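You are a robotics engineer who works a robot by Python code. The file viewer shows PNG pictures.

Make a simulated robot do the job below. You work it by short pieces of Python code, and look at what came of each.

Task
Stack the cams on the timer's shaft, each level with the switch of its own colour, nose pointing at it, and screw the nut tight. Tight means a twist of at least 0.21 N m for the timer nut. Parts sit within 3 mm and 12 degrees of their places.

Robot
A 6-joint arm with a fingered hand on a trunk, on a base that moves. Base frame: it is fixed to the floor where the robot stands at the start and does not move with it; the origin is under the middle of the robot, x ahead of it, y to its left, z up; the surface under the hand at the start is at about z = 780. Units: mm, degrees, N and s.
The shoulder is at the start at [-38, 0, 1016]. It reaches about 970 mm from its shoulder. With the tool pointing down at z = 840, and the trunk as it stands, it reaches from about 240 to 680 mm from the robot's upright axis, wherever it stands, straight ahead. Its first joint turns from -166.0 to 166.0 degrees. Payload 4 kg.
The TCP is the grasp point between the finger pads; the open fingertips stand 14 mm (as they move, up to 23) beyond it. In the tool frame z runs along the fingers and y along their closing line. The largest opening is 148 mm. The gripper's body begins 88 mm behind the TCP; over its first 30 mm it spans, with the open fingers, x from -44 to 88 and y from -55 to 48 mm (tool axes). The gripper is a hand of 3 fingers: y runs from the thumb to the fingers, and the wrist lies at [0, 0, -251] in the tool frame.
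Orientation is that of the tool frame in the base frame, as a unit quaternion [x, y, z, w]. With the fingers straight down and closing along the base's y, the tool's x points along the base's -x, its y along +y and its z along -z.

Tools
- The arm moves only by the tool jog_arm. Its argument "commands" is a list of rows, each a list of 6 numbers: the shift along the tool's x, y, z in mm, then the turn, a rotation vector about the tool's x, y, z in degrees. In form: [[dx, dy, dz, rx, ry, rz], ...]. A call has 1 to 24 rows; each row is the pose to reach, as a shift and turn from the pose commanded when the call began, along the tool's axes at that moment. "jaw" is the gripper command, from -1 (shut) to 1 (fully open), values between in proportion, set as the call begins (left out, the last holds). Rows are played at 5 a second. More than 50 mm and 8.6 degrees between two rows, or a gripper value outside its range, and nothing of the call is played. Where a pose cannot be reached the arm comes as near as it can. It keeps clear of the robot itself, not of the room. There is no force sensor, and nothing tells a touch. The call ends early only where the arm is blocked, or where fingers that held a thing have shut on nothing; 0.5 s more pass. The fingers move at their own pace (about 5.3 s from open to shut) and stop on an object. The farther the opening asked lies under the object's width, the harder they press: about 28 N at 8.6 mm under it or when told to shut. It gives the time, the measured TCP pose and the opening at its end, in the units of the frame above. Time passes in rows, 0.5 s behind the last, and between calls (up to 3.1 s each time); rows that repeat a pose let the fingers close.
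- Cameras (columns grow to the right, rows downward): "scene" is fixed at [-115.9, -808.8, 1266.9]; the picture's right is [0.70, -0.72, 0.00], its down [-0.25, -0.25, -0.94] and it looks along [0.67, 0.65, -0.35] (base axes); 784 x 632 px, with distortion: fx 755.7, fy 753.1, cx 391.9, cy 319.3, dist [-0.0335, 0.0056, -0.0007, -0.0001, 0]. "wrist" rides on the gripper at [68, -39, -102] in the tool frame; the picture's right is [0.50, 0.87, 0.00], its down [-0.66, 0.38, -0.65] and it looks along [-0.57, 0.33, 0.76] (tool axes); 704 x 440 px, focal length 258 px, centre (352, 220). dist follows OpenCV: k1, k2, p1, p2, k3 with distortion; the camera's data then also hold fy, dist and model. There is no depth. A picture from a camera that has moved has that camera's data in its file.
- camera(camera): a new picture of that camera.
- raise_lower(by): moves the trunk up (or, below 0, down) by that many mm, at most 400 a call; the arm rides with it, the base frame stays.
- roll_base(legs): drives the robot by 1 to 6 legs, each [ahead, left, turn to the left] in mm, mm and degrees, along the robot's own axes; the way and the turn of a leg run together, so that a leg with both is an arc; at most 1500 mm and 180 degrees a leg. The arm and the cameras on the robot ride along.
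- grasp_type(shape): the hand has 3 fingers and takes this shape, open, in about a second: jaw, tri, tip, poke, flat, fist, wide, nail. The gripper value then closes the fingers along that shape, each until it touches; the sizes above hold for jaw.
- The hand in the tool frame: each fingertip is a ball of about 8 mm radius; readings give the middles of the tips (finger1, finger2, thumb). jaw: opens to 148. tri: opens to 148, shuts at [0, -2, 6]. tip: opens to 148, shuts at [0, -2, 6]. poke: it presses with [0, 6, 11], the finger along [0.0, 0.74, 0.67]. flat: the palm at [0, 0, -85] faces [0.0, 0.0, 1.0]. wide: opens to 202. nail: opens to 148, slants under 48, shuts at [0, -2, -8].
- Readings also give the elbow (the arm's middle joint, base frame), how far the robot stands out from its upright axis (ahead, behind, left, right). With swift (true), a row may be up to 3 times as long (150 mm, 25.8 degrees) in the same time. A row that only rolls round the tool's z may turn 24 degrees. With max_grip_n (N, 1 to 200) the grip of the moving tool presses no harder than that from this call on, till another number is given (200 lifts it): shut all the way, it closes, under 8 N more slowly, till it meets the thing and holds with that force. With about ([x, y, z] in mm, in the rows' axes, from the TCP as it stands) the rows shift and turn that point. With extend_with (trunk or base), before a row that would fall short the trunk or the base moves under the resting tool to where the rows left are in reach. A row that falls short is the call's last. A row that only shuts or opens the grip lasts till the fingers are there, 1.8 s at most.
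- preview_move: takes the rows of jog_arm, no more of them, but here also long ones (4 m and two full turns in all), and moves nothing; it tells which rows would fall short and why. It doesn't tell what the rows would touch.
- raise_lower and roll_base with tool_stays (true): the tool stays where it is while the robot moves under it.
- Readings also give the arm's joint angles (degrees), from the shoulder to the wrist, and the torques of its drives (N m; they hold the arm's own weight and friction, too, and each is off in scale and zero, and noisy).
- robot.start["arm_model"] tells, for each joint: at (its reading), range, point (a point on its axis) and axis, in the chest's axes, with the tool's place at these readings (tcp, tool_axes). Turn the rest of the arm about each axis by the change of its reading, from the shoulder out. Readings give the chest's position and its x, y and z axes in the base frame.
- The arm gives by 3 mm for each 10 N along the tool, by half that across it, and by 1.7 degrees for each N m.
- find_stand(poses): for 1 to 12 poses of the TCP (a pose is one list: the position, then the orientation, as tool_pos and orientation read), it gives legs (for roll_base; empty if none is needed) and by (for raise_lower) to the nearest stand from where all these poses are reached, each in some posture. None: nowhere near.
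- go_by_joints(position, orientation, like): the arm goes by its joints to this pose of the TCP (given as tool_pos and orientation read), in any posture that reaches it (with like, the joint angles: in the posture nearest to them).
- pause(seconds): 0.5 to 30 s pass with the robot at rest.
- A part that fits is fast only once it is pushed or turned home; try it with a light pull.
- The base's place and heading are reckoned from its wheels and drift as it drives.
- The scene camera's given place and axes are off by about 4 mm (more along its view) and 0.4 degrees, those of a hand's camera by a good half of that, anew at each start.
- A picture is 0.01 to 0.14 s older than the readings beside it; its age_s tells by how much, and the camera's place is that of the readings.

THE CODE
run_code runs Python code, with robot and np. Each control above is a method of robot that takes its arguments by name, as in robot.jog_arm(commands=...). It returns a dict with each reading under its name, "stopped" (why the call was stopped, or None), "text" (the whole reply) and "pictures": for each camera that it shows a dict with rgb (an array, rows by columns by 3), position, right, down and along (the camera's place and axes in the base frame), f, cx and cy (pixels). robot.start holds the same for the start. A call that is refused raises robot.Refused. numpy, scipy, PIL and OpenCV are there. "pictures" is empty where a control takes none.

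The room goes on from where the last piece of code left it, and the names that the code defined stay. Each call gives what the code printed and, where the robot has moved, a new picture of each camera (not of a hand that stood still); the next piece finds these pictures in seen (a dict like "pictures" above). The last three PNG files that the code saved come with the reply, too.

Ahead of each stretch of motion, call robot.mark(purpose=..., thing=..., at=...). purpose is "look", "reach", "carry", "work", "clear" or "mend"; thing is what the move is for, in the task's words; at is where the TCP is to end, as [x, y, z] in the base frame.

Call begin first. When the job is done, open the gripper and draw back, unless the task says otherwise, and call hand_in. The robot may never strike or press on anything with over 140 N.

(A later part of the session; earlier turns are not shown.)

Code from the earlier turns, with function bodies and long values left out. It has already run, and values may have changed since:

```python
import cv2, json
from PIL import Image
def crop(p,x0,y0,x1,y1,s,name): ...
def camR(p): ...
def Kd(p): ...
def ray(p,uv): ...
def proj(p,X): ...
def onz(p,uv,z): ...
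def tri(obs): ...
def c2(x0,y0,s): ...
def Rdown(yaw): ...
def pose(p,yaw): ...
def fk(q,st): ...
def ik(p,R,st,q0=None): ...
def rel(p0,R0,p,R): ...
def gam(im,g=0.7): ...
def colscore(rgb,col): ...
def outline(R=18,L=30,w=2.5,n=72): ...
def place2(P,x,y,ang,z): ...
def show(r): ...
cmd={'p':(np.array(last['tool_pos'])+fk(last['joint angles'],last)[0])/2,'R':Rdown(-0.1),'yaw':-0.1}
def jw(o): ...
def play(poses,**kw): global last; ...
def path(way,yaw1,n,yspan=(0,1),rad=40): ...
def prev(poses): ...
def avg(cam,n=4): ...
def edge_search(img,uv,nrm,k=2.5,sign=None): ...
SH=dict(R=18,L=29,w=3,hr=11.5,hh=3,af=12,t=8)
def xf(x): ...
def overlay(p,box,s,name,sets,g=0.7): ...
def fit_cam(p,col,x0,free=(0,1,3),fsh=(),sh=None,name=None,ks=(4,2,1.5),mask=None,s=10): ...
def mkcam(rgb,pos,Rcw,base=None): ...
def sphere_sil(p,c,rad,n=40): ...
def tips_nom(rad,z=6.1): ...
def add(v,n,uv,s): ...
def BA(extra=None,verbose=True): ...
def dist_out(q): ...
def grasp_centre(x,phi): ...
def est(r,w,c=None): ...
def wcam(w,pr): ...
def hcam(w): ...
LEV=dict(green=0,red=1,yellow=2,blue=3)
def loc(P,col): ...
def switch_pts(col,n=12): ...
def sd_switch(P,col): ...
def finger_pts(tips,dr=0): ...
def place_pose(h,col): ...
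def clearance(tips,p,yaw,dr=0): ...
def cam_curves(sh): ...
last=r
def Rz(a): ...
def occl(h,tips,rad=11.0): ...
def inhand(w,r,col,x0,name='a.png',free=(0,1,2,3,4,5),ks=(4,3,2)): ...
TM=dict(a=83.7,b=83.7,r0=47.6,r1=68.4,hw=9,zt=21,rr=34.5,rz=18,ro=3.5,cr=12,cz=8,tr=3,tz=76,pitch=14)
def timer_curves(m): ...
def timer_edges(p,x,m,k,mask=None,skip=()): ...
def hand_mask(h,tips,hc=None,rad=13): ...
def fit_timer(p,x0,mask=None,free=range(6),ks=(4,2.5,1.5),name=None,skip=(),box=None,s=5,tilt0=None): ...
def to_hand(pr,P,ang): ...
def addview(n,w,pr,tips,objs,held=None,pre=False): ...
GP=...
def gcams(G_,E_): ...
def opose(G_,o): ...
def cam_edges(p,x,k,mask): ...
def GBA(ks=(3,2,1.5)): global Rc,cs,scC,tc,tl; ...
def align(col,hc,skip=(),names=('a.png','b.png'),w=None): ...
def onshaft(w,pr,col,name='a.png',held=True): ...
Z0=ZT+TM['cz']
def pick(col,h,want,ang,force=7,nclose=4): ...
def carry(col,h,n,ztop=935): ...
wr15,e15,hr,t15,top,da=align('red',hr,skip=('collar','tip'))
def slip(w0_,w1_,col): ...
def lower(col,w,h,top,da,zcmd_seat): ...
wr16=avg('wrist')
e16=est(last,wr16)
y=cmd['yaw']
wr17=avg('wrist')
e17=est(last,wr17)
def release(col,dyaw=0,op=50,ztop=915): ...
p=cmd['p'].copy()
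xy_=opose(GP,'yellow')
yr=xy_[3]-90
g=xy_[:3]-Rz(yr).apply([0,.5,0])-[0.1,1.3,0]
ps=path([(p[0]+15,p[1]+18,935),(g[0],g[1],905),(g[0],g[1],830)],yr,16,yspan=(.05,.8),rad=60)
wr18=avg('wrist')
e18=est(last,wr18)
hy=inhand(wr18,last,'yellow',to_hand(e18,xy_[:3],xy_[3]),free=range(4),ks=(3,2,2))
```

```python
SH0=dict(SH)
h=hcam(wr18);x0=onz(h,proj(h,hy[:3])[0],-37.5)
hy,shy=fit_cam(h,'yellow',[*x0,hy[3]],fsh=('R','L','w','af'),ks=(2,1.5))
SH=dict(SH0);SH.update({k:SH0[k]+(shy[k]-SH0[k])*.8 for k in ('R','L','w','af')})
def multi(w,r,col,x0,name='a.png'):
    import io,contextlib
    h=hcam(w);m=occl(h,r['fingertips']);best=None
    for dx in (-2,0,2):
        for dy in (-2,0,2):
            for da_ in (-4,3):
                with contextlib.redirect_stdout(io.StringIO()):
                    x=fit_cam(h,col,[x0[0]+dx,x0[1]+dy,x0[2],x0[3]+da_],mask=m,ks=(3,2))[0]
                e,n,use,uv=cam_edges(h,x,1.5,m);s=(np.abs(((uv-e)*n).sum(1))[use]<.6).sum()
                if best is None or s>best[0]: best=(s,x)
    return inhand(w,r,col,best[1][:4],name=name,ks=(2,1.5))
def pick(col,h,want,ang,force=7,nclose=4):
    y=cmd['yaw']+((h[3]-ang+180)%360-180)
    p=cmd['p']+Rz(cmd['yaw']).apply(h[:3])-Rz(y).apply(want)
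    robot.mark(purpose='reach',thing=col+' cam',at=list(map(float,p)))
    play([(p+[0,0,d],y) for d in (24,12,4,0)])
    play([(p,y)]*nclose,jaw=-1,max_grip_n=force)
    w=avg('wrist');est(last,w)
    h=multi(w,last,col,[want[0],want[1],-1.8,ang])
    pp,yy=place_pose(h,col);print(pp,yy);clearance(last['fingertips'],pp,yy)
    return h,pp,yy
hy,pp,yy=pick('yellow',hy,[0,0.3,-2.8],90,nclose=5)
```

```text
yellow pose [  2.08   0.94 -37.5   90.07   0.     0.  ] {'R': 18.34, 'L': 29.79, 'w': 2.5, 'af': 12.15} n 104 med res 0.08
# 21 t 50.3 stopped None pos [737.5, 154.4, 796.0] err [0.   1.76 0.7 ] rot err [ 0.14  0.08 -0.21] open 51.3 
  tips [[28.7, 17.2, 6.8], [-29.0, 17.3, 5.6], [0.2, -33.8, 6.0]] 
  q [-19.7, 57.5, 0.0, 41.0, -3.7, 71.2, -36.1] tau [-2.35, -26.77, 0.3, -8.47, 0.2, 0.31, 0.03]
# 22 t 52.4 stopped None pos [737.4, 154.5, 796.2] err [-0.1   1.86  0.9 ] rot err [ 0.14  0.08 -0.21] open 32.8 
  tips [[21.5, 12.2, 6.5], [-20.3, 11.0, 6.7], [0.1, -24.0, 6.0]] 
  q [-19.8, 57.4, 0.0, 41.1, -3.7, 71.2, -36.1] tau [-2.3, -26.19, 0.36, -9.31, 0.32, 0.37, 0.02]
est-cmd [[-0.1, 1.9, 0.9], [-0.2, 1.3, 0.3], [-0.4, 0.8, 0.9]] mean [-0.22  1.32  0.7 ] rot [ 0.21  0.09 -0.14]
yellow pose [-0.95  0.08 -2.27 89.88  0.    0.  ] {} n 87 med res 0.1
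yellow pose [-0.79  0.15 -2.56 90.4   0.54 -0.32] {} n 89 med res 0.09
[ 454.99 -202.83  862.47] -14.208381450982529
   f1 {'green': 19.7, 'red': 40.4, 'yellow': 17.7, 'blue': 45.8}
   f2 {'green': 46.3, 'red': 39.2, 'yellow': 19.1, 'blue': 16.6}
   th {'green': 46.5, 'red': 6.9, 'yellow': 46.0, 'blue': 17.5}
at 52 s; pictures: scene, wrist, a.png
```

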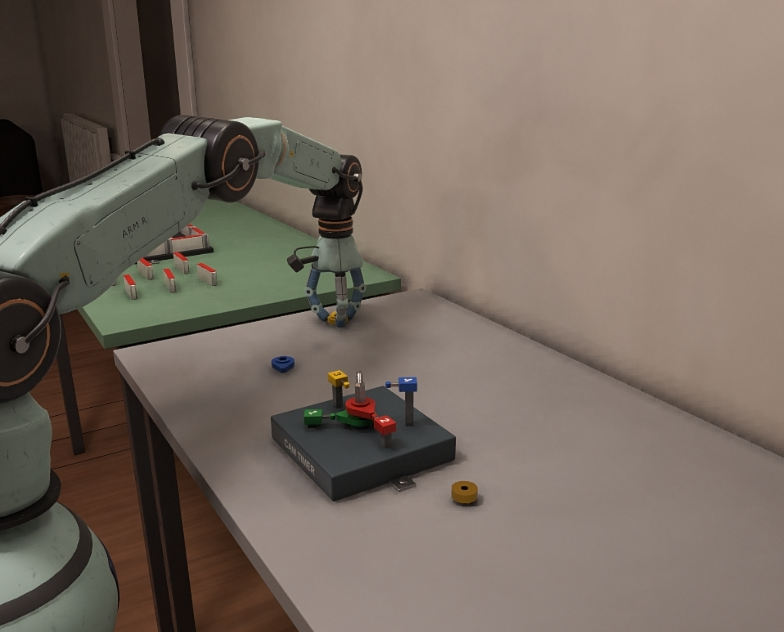

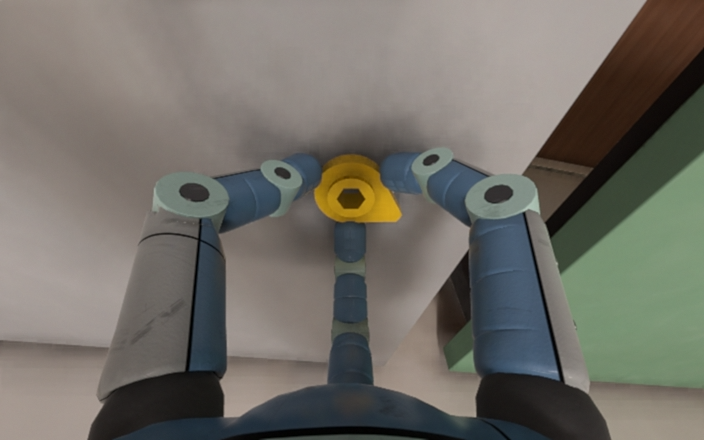

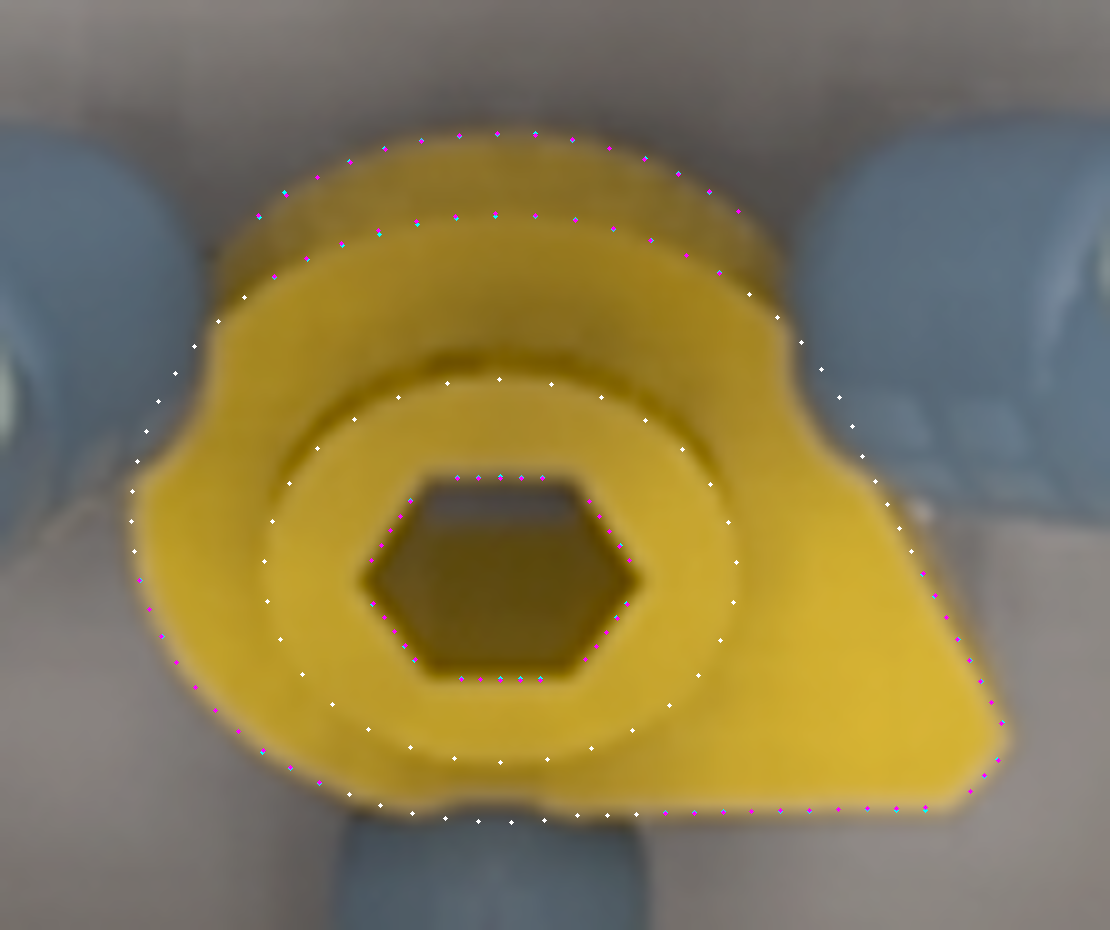

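```python
carry('yellow',hy,19)
wr19,e19,hy,t19,top,da=align('yellow',hy,skip=('collar','tip'))
crop(gam(avg('scene')['rgb']),300,310,425,430,8,'c.png')
```

```text
max step 33.3 1.2
# 23 t 56.7 stopped None pos [453.5, -202.6, 912.9] err [-0.94  0.83  1.1 ] rot err [0.   0.   0.07] open 32.9 
  tips [[22.4, 11.5, 6.3], [-20.3, 11.0, 6.7], [0.1, -24.0, 6.0]] 
  q [20.0, 2.5, 0.0, 120.5, 5.3, 46.8, -99.2] tau [0.05, -12.45, 0.02, -7.75, 0.2, 0.17, 0.09]
est-cmd [[-0.9, 0.8, 1.1], [0.2, 0.8, -0.1], [-1.0, -0.3, 0.3]] mean [-0.58  0.46  0.45] rot [ 0.06 -0.07  0.08]
yellow pose [-0.84  0.15 -2.82 89.88  0.    0.  ] {} n 69 med res 0.18
yellow pose [-0.86  0.15 -2.83 90.54  0.23 -0.35] {} n 69 med res 0.15
pred [   0.19    0.43 -101.01    0.31   -0.07    0.05]
timer pose [  -0.48    1.56 -100.96    0.35   -0.07    0.05] n 77 med 0.17
timer pose [  -0.48    1.51 -101.01    0.36    0.02    0.11] n 77 med 0.09
HOLE rel shaft: top [-0.87 -1.16] bottom [-0.74 -1.13] cam bottom over timer top 84.18 over seat 49.11 angle err 0.18 tilt [-0.5  -0.09]
at 57 s; pictures: scene, wrist, a.png, b.png, c.png
```

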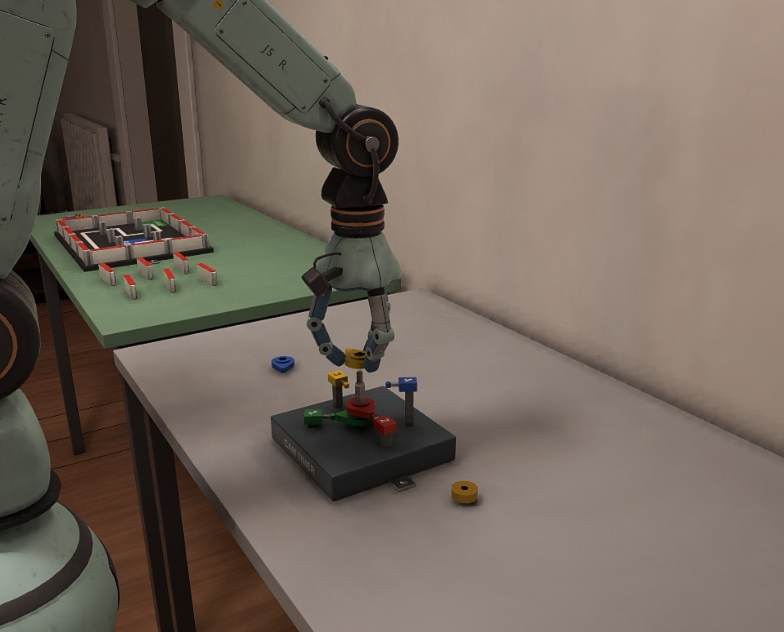

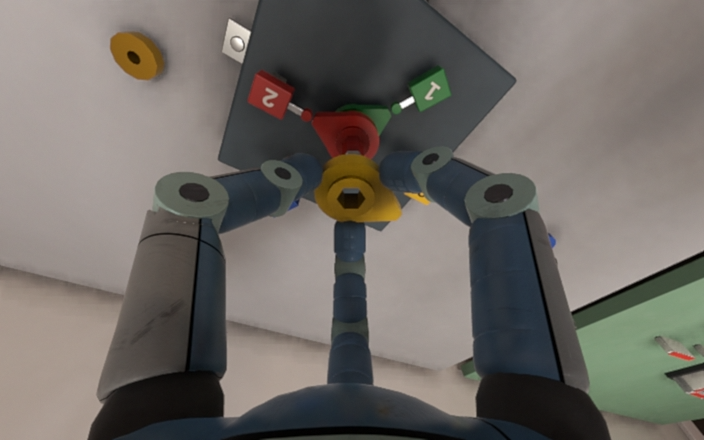

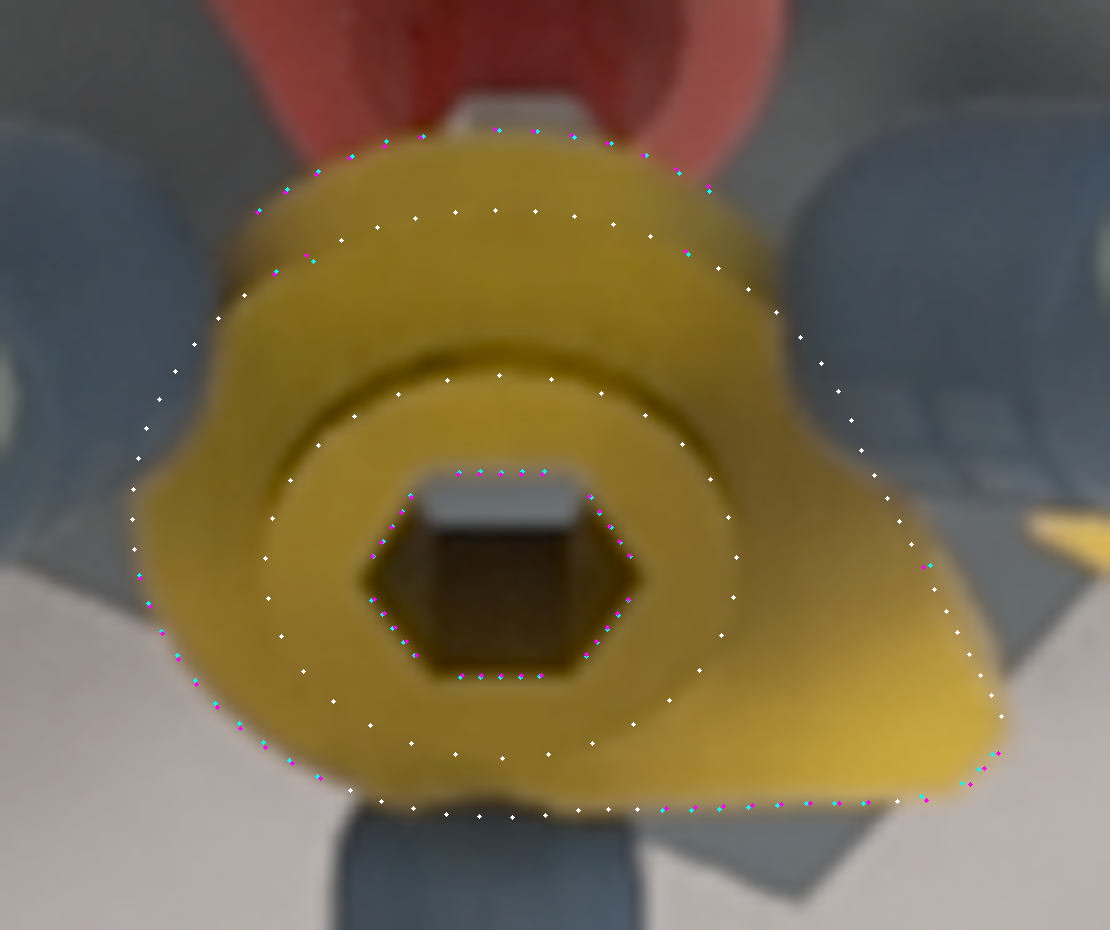

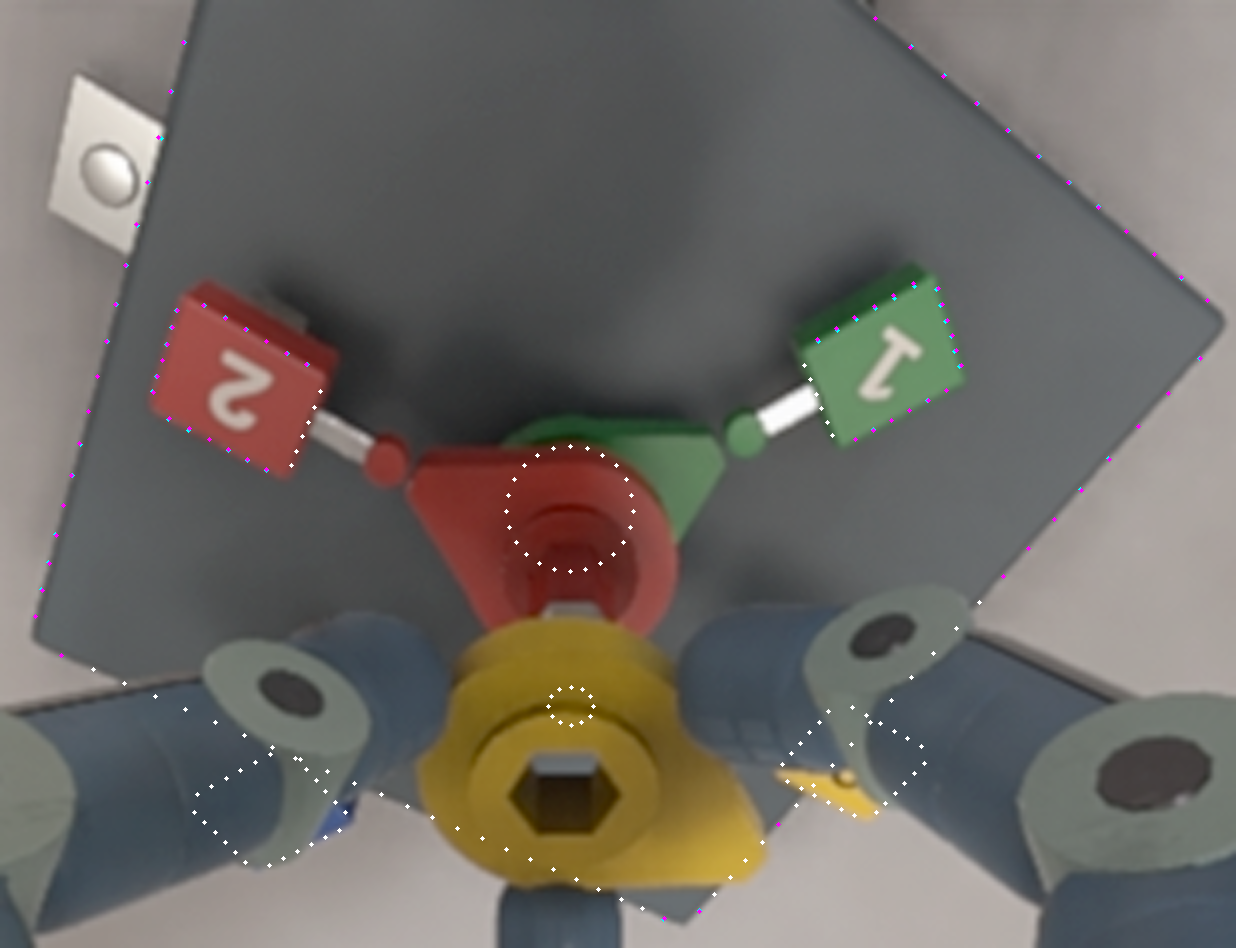

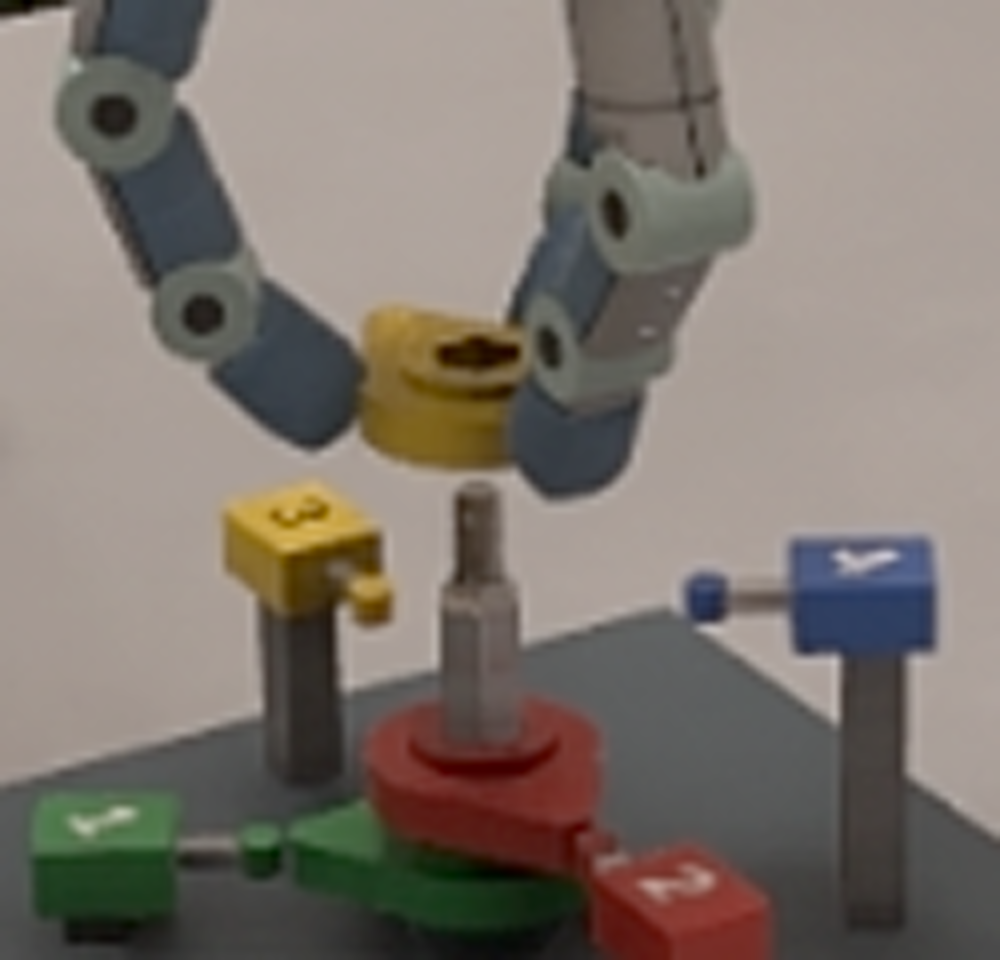

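```python
def slip(w0_,w1_,col):
    a,b=[colscore(w['rgb'],col)[150:232,300:410]>0.12 for w in (w0_,w1_)]
    a[35:,35:75]=False;b[35:,35:75]=False
    return (a^b).sum()/a.sum()*.5
ok=lower('yellow',wr19,hy,[-0.7,-1.1],0,Z0+3*TM['pitch']+2.5-0.7)
wr20=avg('wrist');e20=est(last,wr20);onshaft(wr20,e20,'yellow')
crop(gam(avg('scene')['rgb']),295,335,430,455,8,'c.png')
```

```text
# 24 t 58.5 stopped None pos [456.1, -201.2, 880.7] err [0.96 1.13 0.53] rot err [0.   0.   0.07] open 34.1 
  tips [[22.4, 11.5, 6.3], [-19.9, 11.1, 5.1], [0.8, -23.5, 4.9]] 
  q [19.6, 5.8, 0.0, 122.3, 5.7, 41.7, -99.4] tau [0.4, -13.77, 0.17, -7.15, -0.15, -0.02, 0.01]
est-cmd [[1.0, 1.1, 0.5], [0.2, 0.4, 0.1], [-0.7, -0.6, -0.5]] mean [0.16 0.3  0.04] rot [ 0.06 -0.    0.06]
change 0.09729299363057325
STOP
est-cmd [[1.0, 1.1, 0.5], [0.2, 0.4, 0.1], [-0.7, -0.6, -0.5]] mean [0.16 0.3  0.04] rot [ 0.06 -0.    0.06]
timer pose [ -0.93   0.71 -69.03   0.42  -0.06  -0.01] n 110 med 0.19
seat in hand [ -0.94   0.76 -19.96  90.42  -0.06  -0.01]
at 58 s; pictures: scene, wrist, a.png, c.png
```

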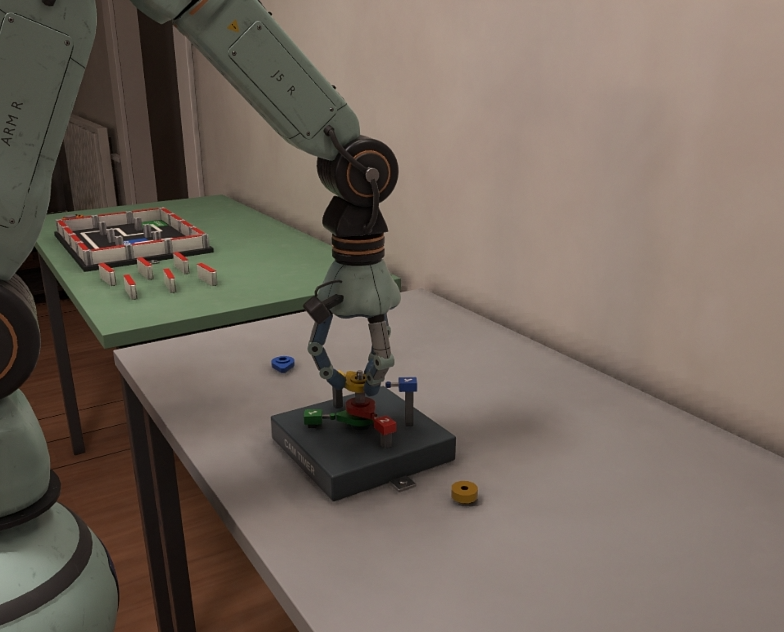

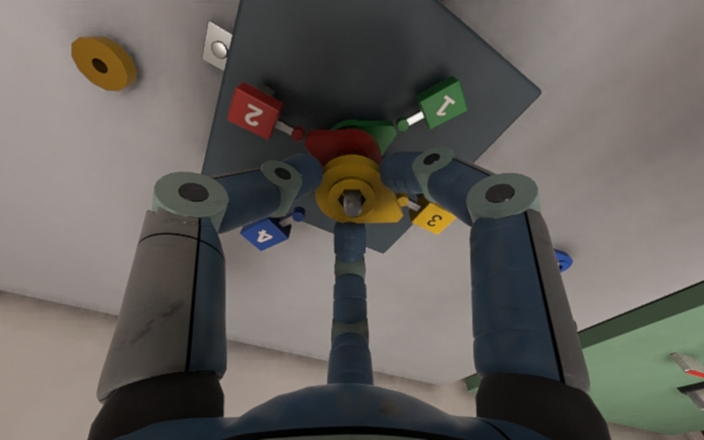

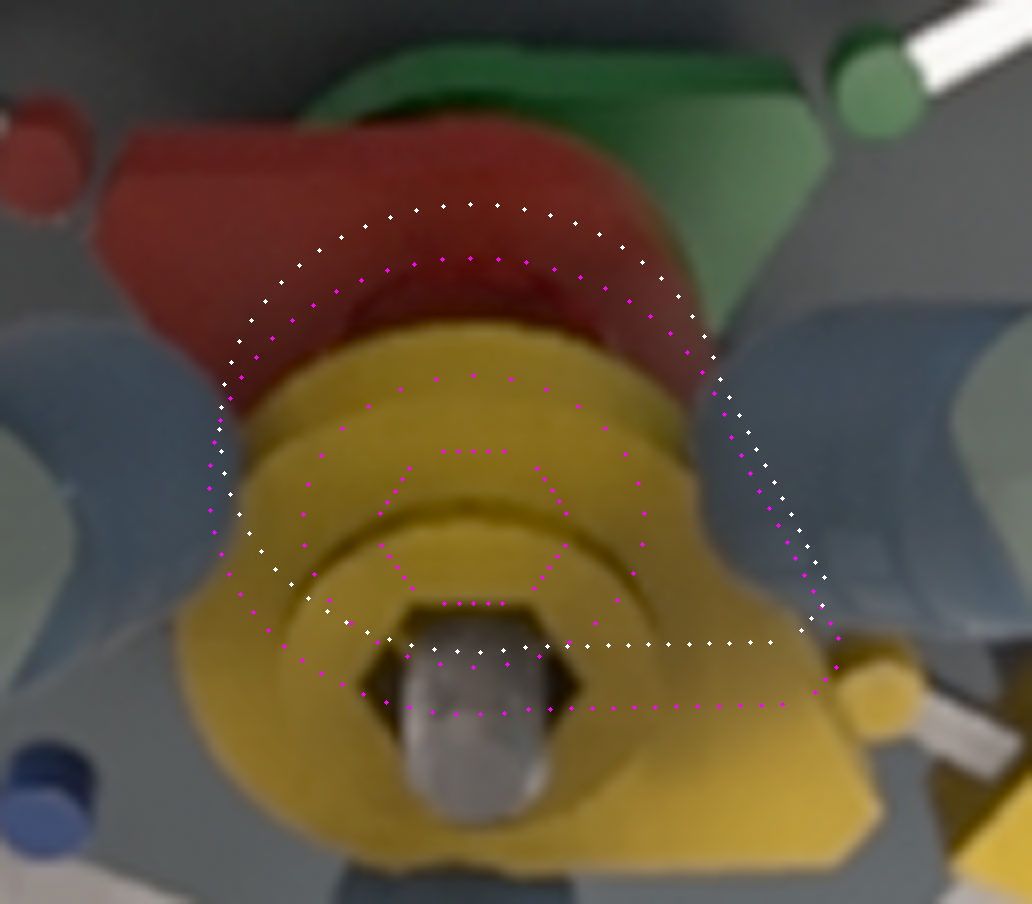

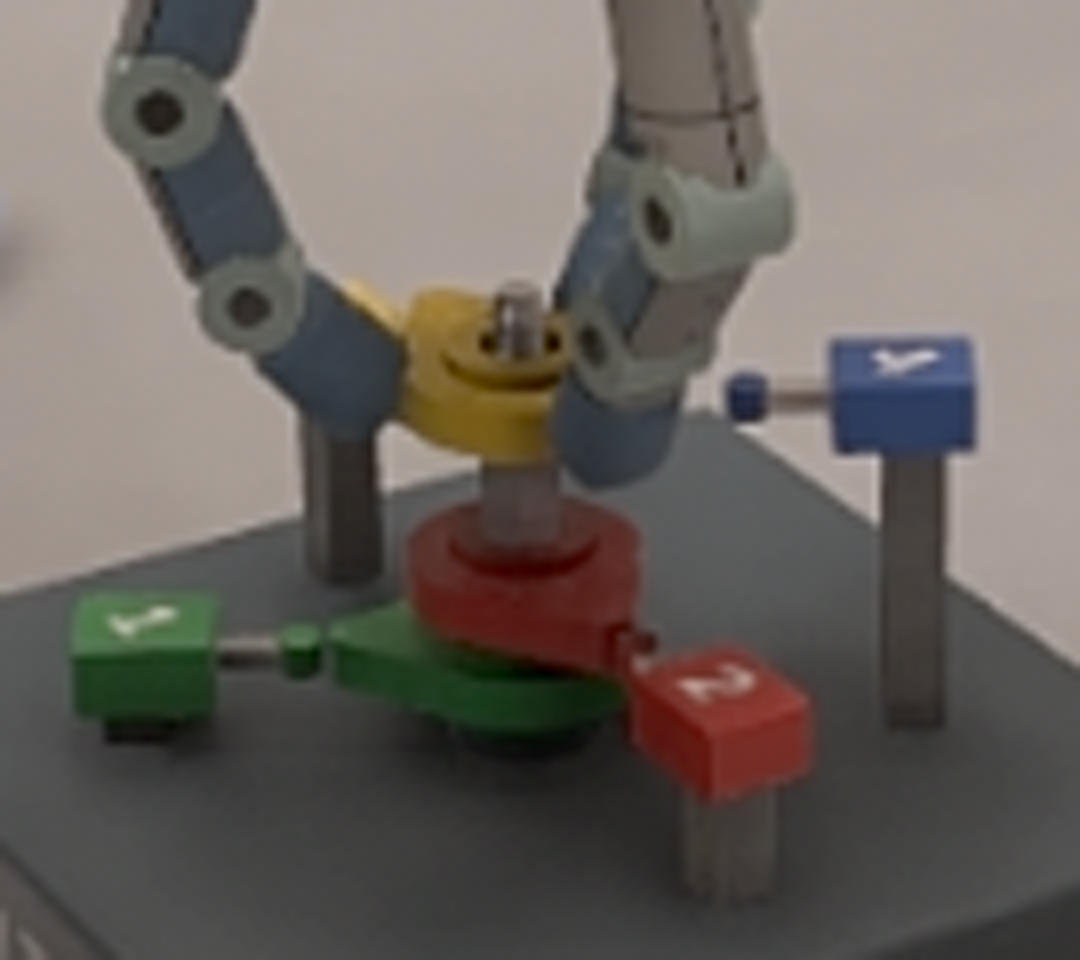

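```python
p=cmd['p']+[0.1,0.3,0];y=cmd['yaw']
r=play([(p+[0,0,-d],y) for d in (5,11,16,18.4)])
wr21=avg('wrist');e21=est(last,wr21);onshaft(wr21,e21,'yellow')
sc21=avg('scene')
crop(gam(sc21['rgb']),295,335,430,455,8,'c.png')
a=cv2.resize(gam(wr20['rgb'])[25:105,60:150],None,fx=8,fy=8,interpolation=cv2.INTER_CUBIC);b=cv2.resize(gam(sc21['rgb'])[473:513,442:490],None,fx=16,fy=16,interpolation=cv2.INTER_CUBIC)
Image.fromarray(np.hstack([a,b])).save('b.png')
```

```text
# 25 t 59.6 stopped None pos [455.0, -201.9, 862.6] err [-0.24  0.13  0.83] rot err [0.   0.   0.07] open 34.2 
  tips [[21.5, 12.3, 5.5], [-19.6, 11.3, 6.1], [0.8, -23.5, 4.9]] 
  q [19.3, 7.8, 0.0, 123.2, 5.9, 38.8, -99.5] tau [0.13, -13.51, 0.18, -5.95, 0.19, 0.37, 0.04]
est-cmd [[-0.2, 0.1, 0.8], [0.2, 0.5, 0.6], [-1.2, 0.0, 1.7]] mean [-0.42  0.2   1.05] rot [ 0.04 -0.    0.09]
timer pose [ -0.96   0.29 -51.02   0.44  -0.04  -0.01] n 123 med 0.21
seat in hand [-0.97  0.32 -1.94 90.44 -0.04 -0.01]
at 60 s; pictures: scene, wrist, a.png, c.png, b.png
```

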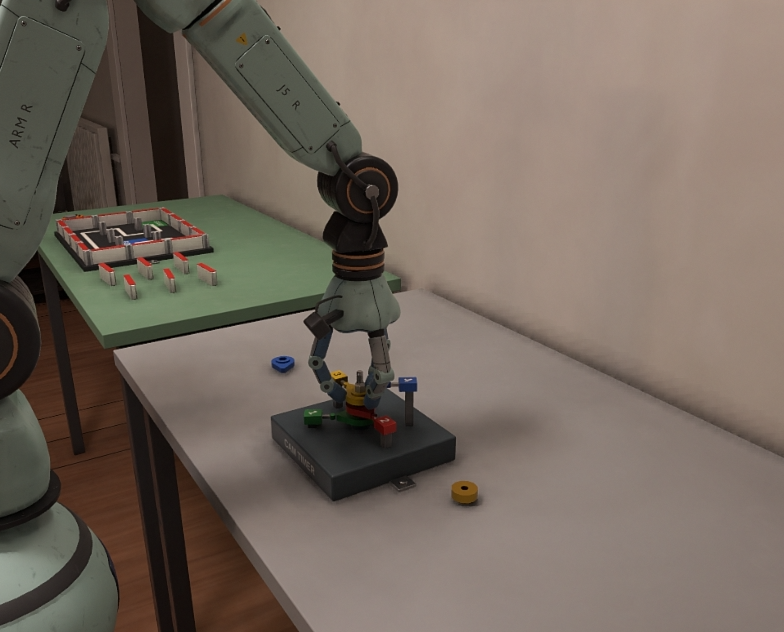

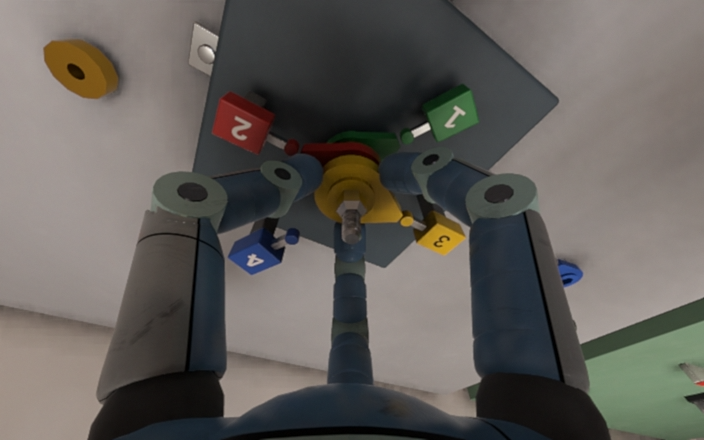

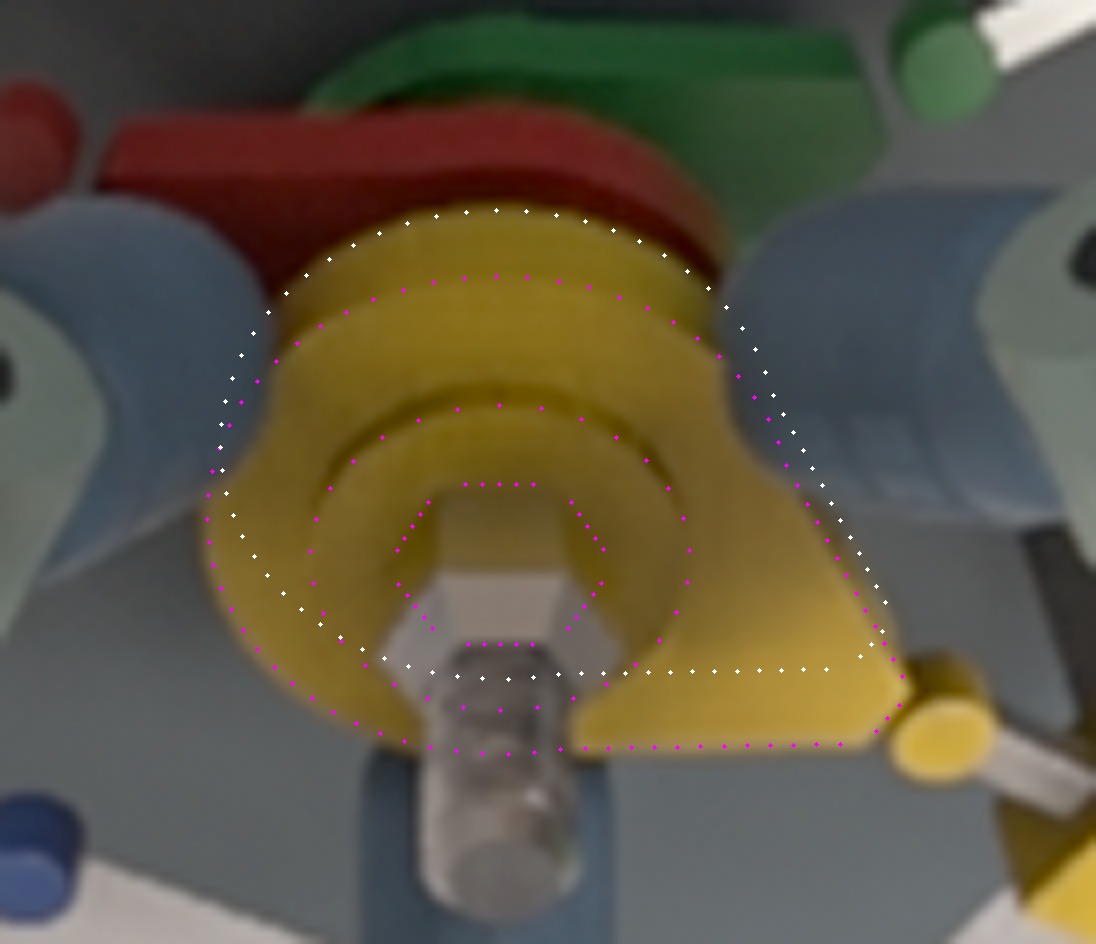

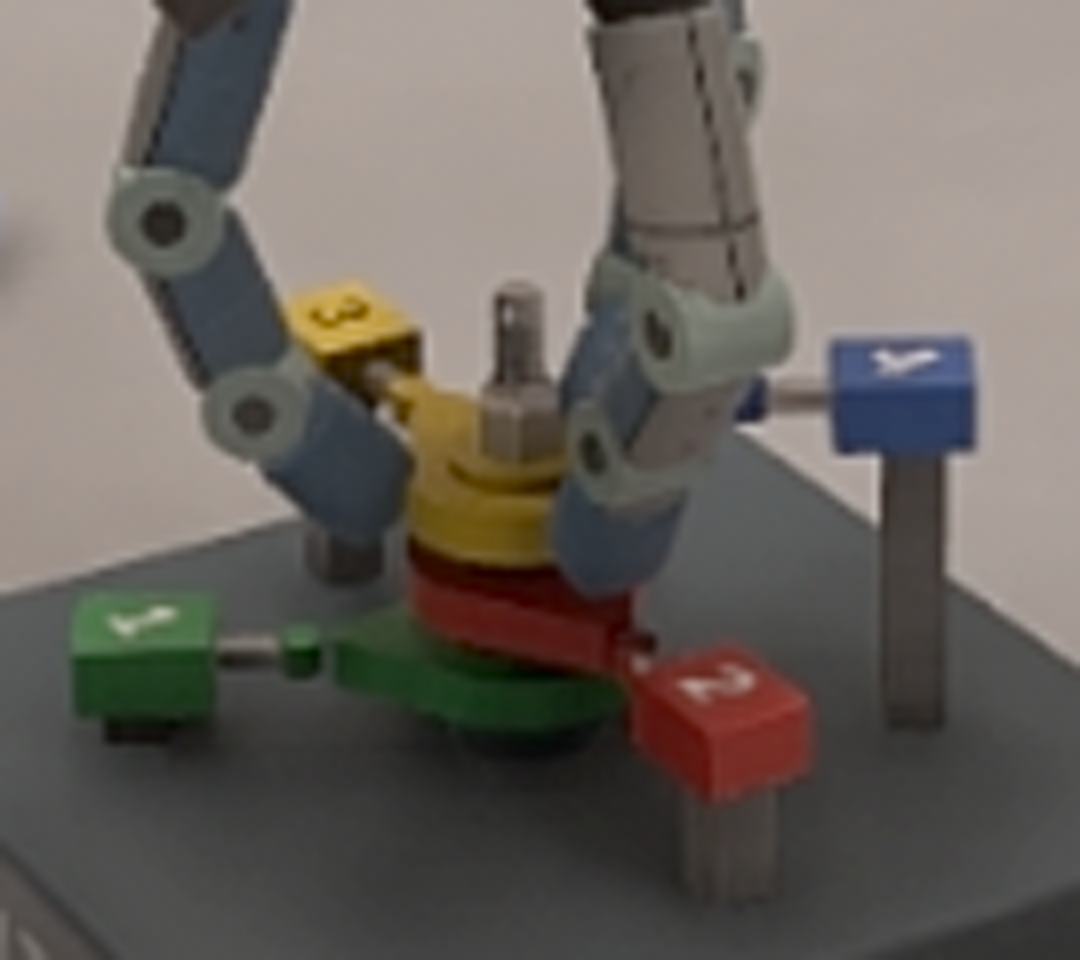

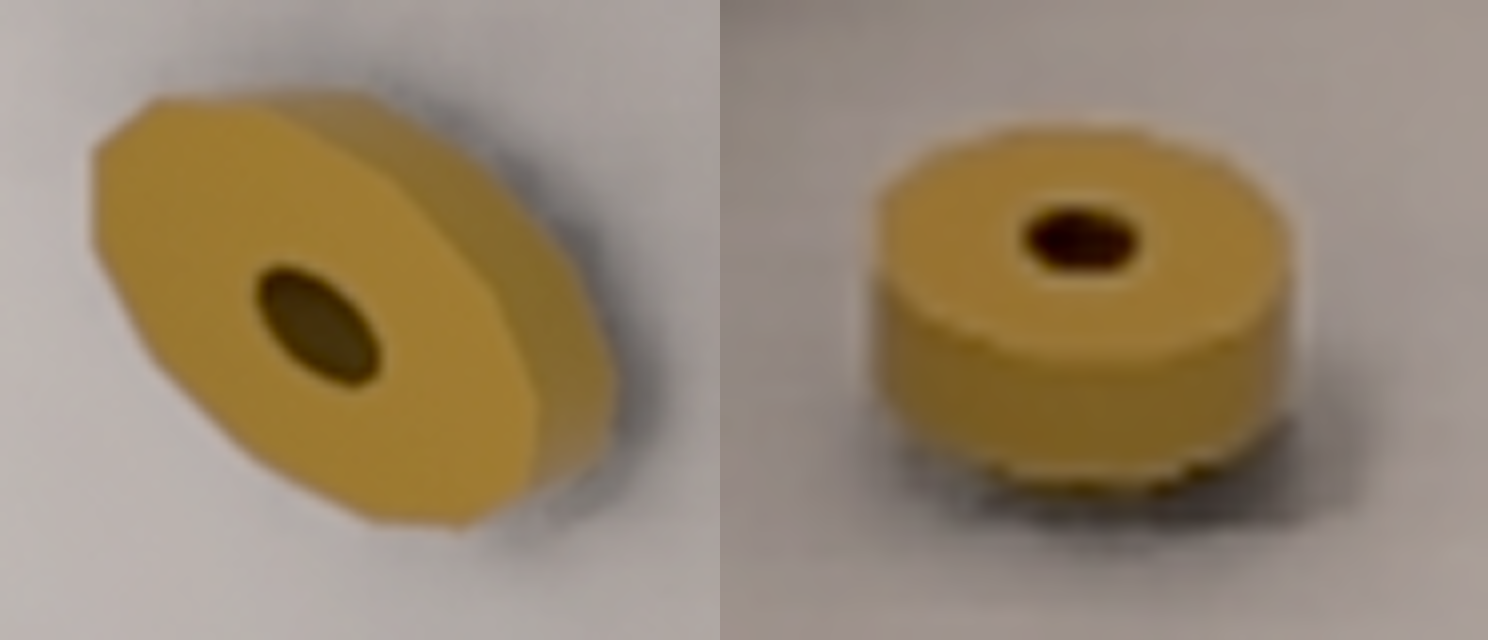

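```python
SH=dict(SH0)
release('yellow',0)
p=cmd['p'].copy();xb=opose(GP,'blue');yr=xb[3]+30;g=xb[:3]-[0.1,1.3,0]
ps=path([(p[0]+6,p[1]+20,932),(g[0],g[1],900),(g[0],g[1],830)],yr,15,yspan=(.02,.95),rad=60)
robot.mark(purpose='reach',thing='blue cam',at=[float(g[0]),float(g[1]),795])
r=play(ps)
wr22=avg('wrist');e22=est(last,wr22);x0=to_hand(e22,xb[:3],xb[3])
hb=inhand(wr22,last,'blue',x0,free=range(4),ks=(3,2,2));print(np.array(x0))
h=hcam(wr22);hb2,shb=fit_cam(h,'blue',[*onz(h,proj(h,hb[:3])[0],x0[2]),hb[3]],fsh=('R','L','w','af'),ks=(2,1.5))
crop(gam(avg('scene')['rgb']),295,355,430,455,8,'c.png')
```

```text
# 26 t 61.7 stopped None pos [456.6, -202.3, 914.8] err [ 1.36 -0.27 -0.2 ] rot err [0.   0.   0.07] open 49.8 
  tips [[28.2, 16.0, 5.3], [-27.6, 16.3, 6.1], [-0.6, -32.9, 6.3]] 
  q [19.9, 2.4, 0.0, 120.1, 5.2, 47.3, -99.0] tau [0.07, -12.21, 0.62, -8.38, 0.17, 0.25, 0.0]
max step 26.2 6.9
# 27 t 65.3 stopped None pos [542.6, 68.8, 829.8] err [-1.31  0.68 -0.2 ] rot err [-0.09 -0.07 -0.02] open 49.7 
  tips [[28.2, 16.0, 5.3], [-27.6, 16.3, 6.1], [-0.6, -32.9, 6.3]] 
  q [-18.3, 21.5, 0.0, 106.3, -5.4, 41.8, 31.2] tau [-1.23, -18.35, -0.13, -7.37, 0.3, 0.33, 0.03]
est-cmd [[-1.3, 0.7, -0.2], [-0.4, 0.1, -0.1], [-2.7, 0.4, -0.5]] mean [-1.46  0.39 -0.26] rot [-0.12 -0.07  0.01]
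blue pose [ -1.24   2.47 -36.81 -29.91   0.     0.  ] {} n 105 med res 0.1
blue pose [ -1.23   2.48 -36.84 -29.87   0.     0.  ] {} n 105 med res 0.1
[ -1.21   1.33 -37.33 -30.01]
blue pose [ -0.97   2.61 -37.33 -29.29   0.     0.  ] {'R': 18.12, 'L': 29.71, 'w': 2.37, 'af': 12.14} n 105 med res 0.09
at 65 s; pictures: scene, wrist, a.png, c.png
```

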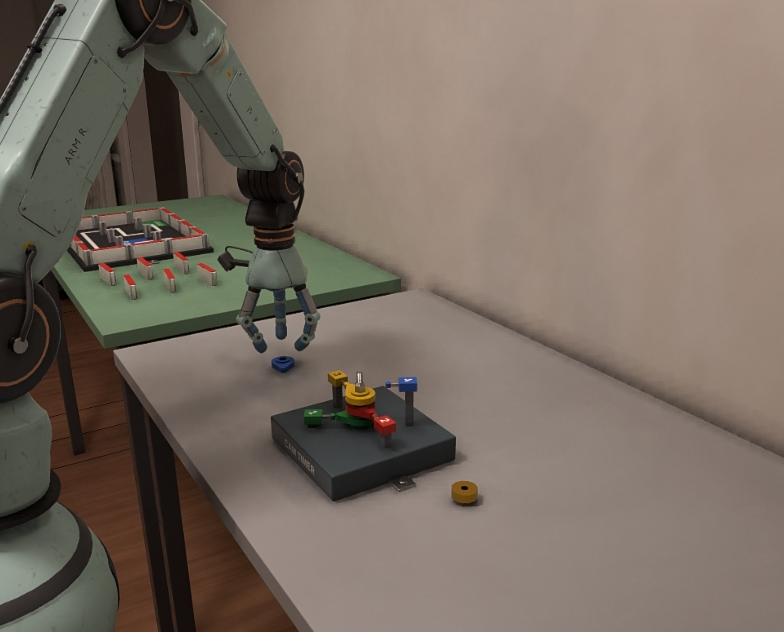

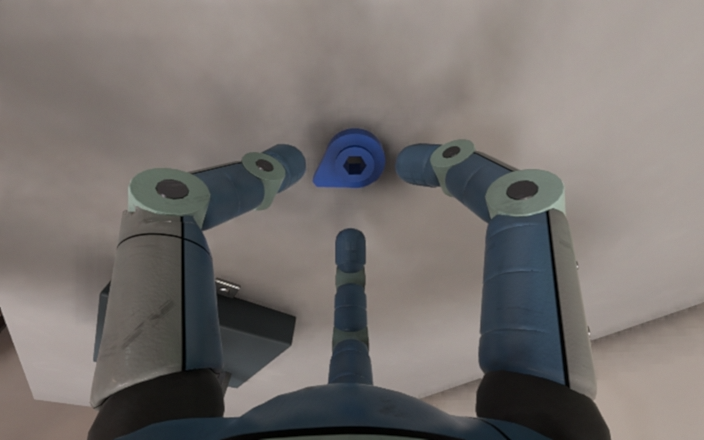

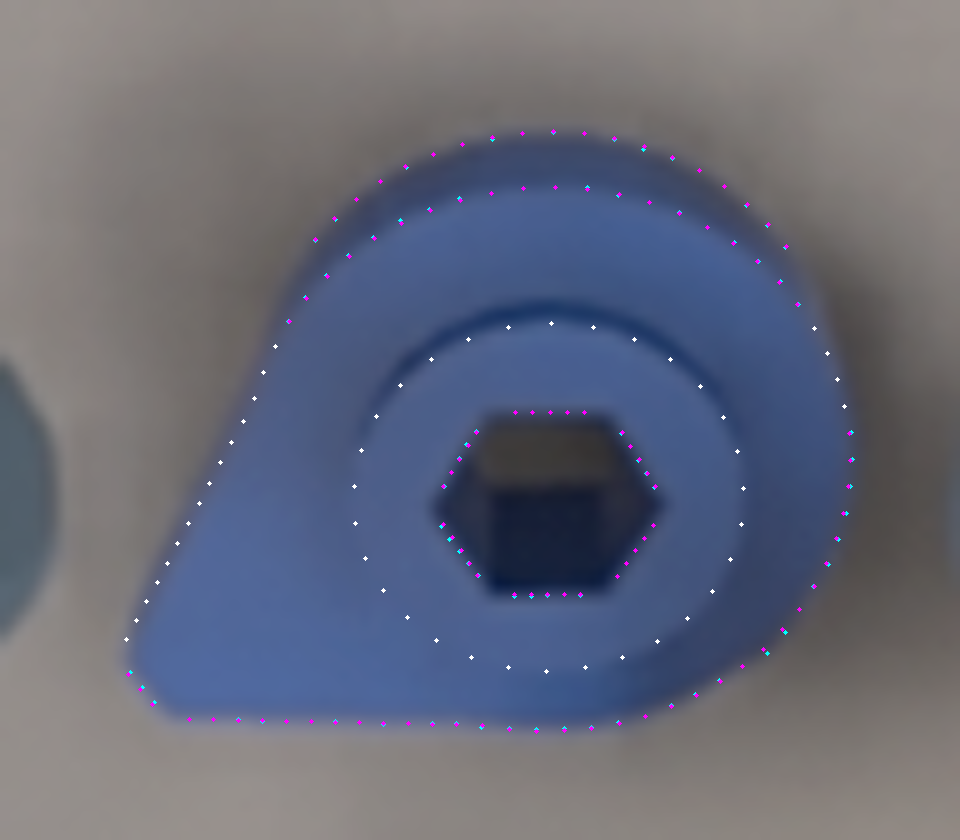

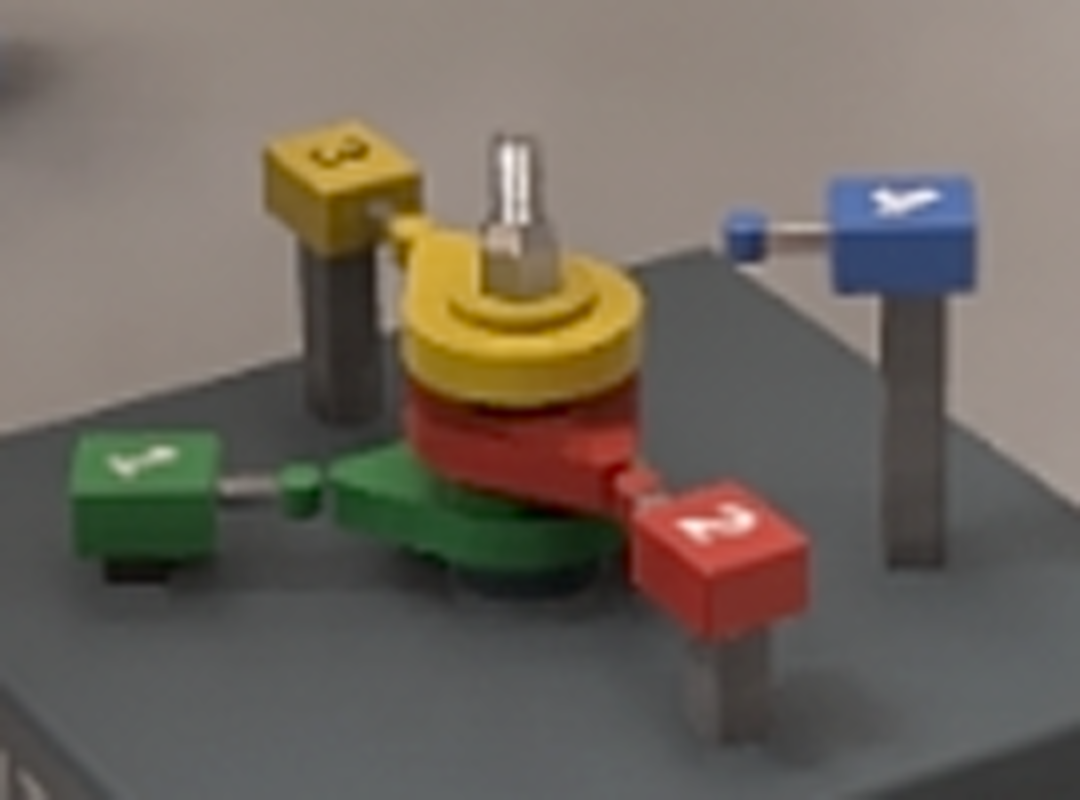

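```python
hb,pp,yy=pick('blue',(hb+hb2)/2,[0,0.3,-2.6],-30,nclose=5)
```

```text
# 28 t 66.4 stopped None pos [545.7, 69.3, 796.3] err [-0.6   0.46  0.78] rot err [-0.09 -0.07  0.05] open 49.8 
  tips [[28.2, 16.0, 5.3], [-27.6, 16.3, 6.1], [-0.6, -32.9, 6.3]] 
  q [-18.0, 25.5, 0.0, 106.4, -5.7, 37.8, 30.9] tau [-1.1, -19.26, 0.44, -6.73, 0.31, 0.33, 0.0]
# 29 t 68.4 stopped None pos [545.6, 69.2, 796.3] err [-0.7   0.36  0.78] rot err [-0.17 -0.15  0.21] open 32.2 
  tips [[20.5, 12.7, 4.6], [-20.5, 12.6, 5.2], [0.4, -20.6, 5.4]] 
  q [-18.0, 25.5, 0.0, 106.4, -5.8, 37.7, 30.9] tau [-1.55, -18.93, 0.49, -6.96, 0.25, 0.29, 0.04]
est-cmd [[-0.7, 0.4, 0.8], [0.1, -0.0, -0.4], [-1.0, -0.1, -0.7]] mean [-0.54  0.1  -0.11] rot [-0.18 -0.11  0.2 ]
blue pose [ -0.16   2.9   -1.81 -30.75   0.     0.  ] {} n 75 med res 0.1
blue pose [ -0.18   2.88  -1.77 -30.59   0.04   0.13] {} n 75 med res 0.1
[ 453.78 -205.33  875.68] -13.221750369976917
   f1 {'green': 34.8, 'red': 44.5, 'yellow': 23.3, 'blue': 44.3}
   f2 {'green': 54.6, 'red': 44.5, 'yellow': 22.9, 'blue': 16.0}
   th {'green': 54.1, 'red': 20.2, 'yellow': 47.1, 'blue': 17.8}
at 68 s; pictures: scene, wrist, a.png
```

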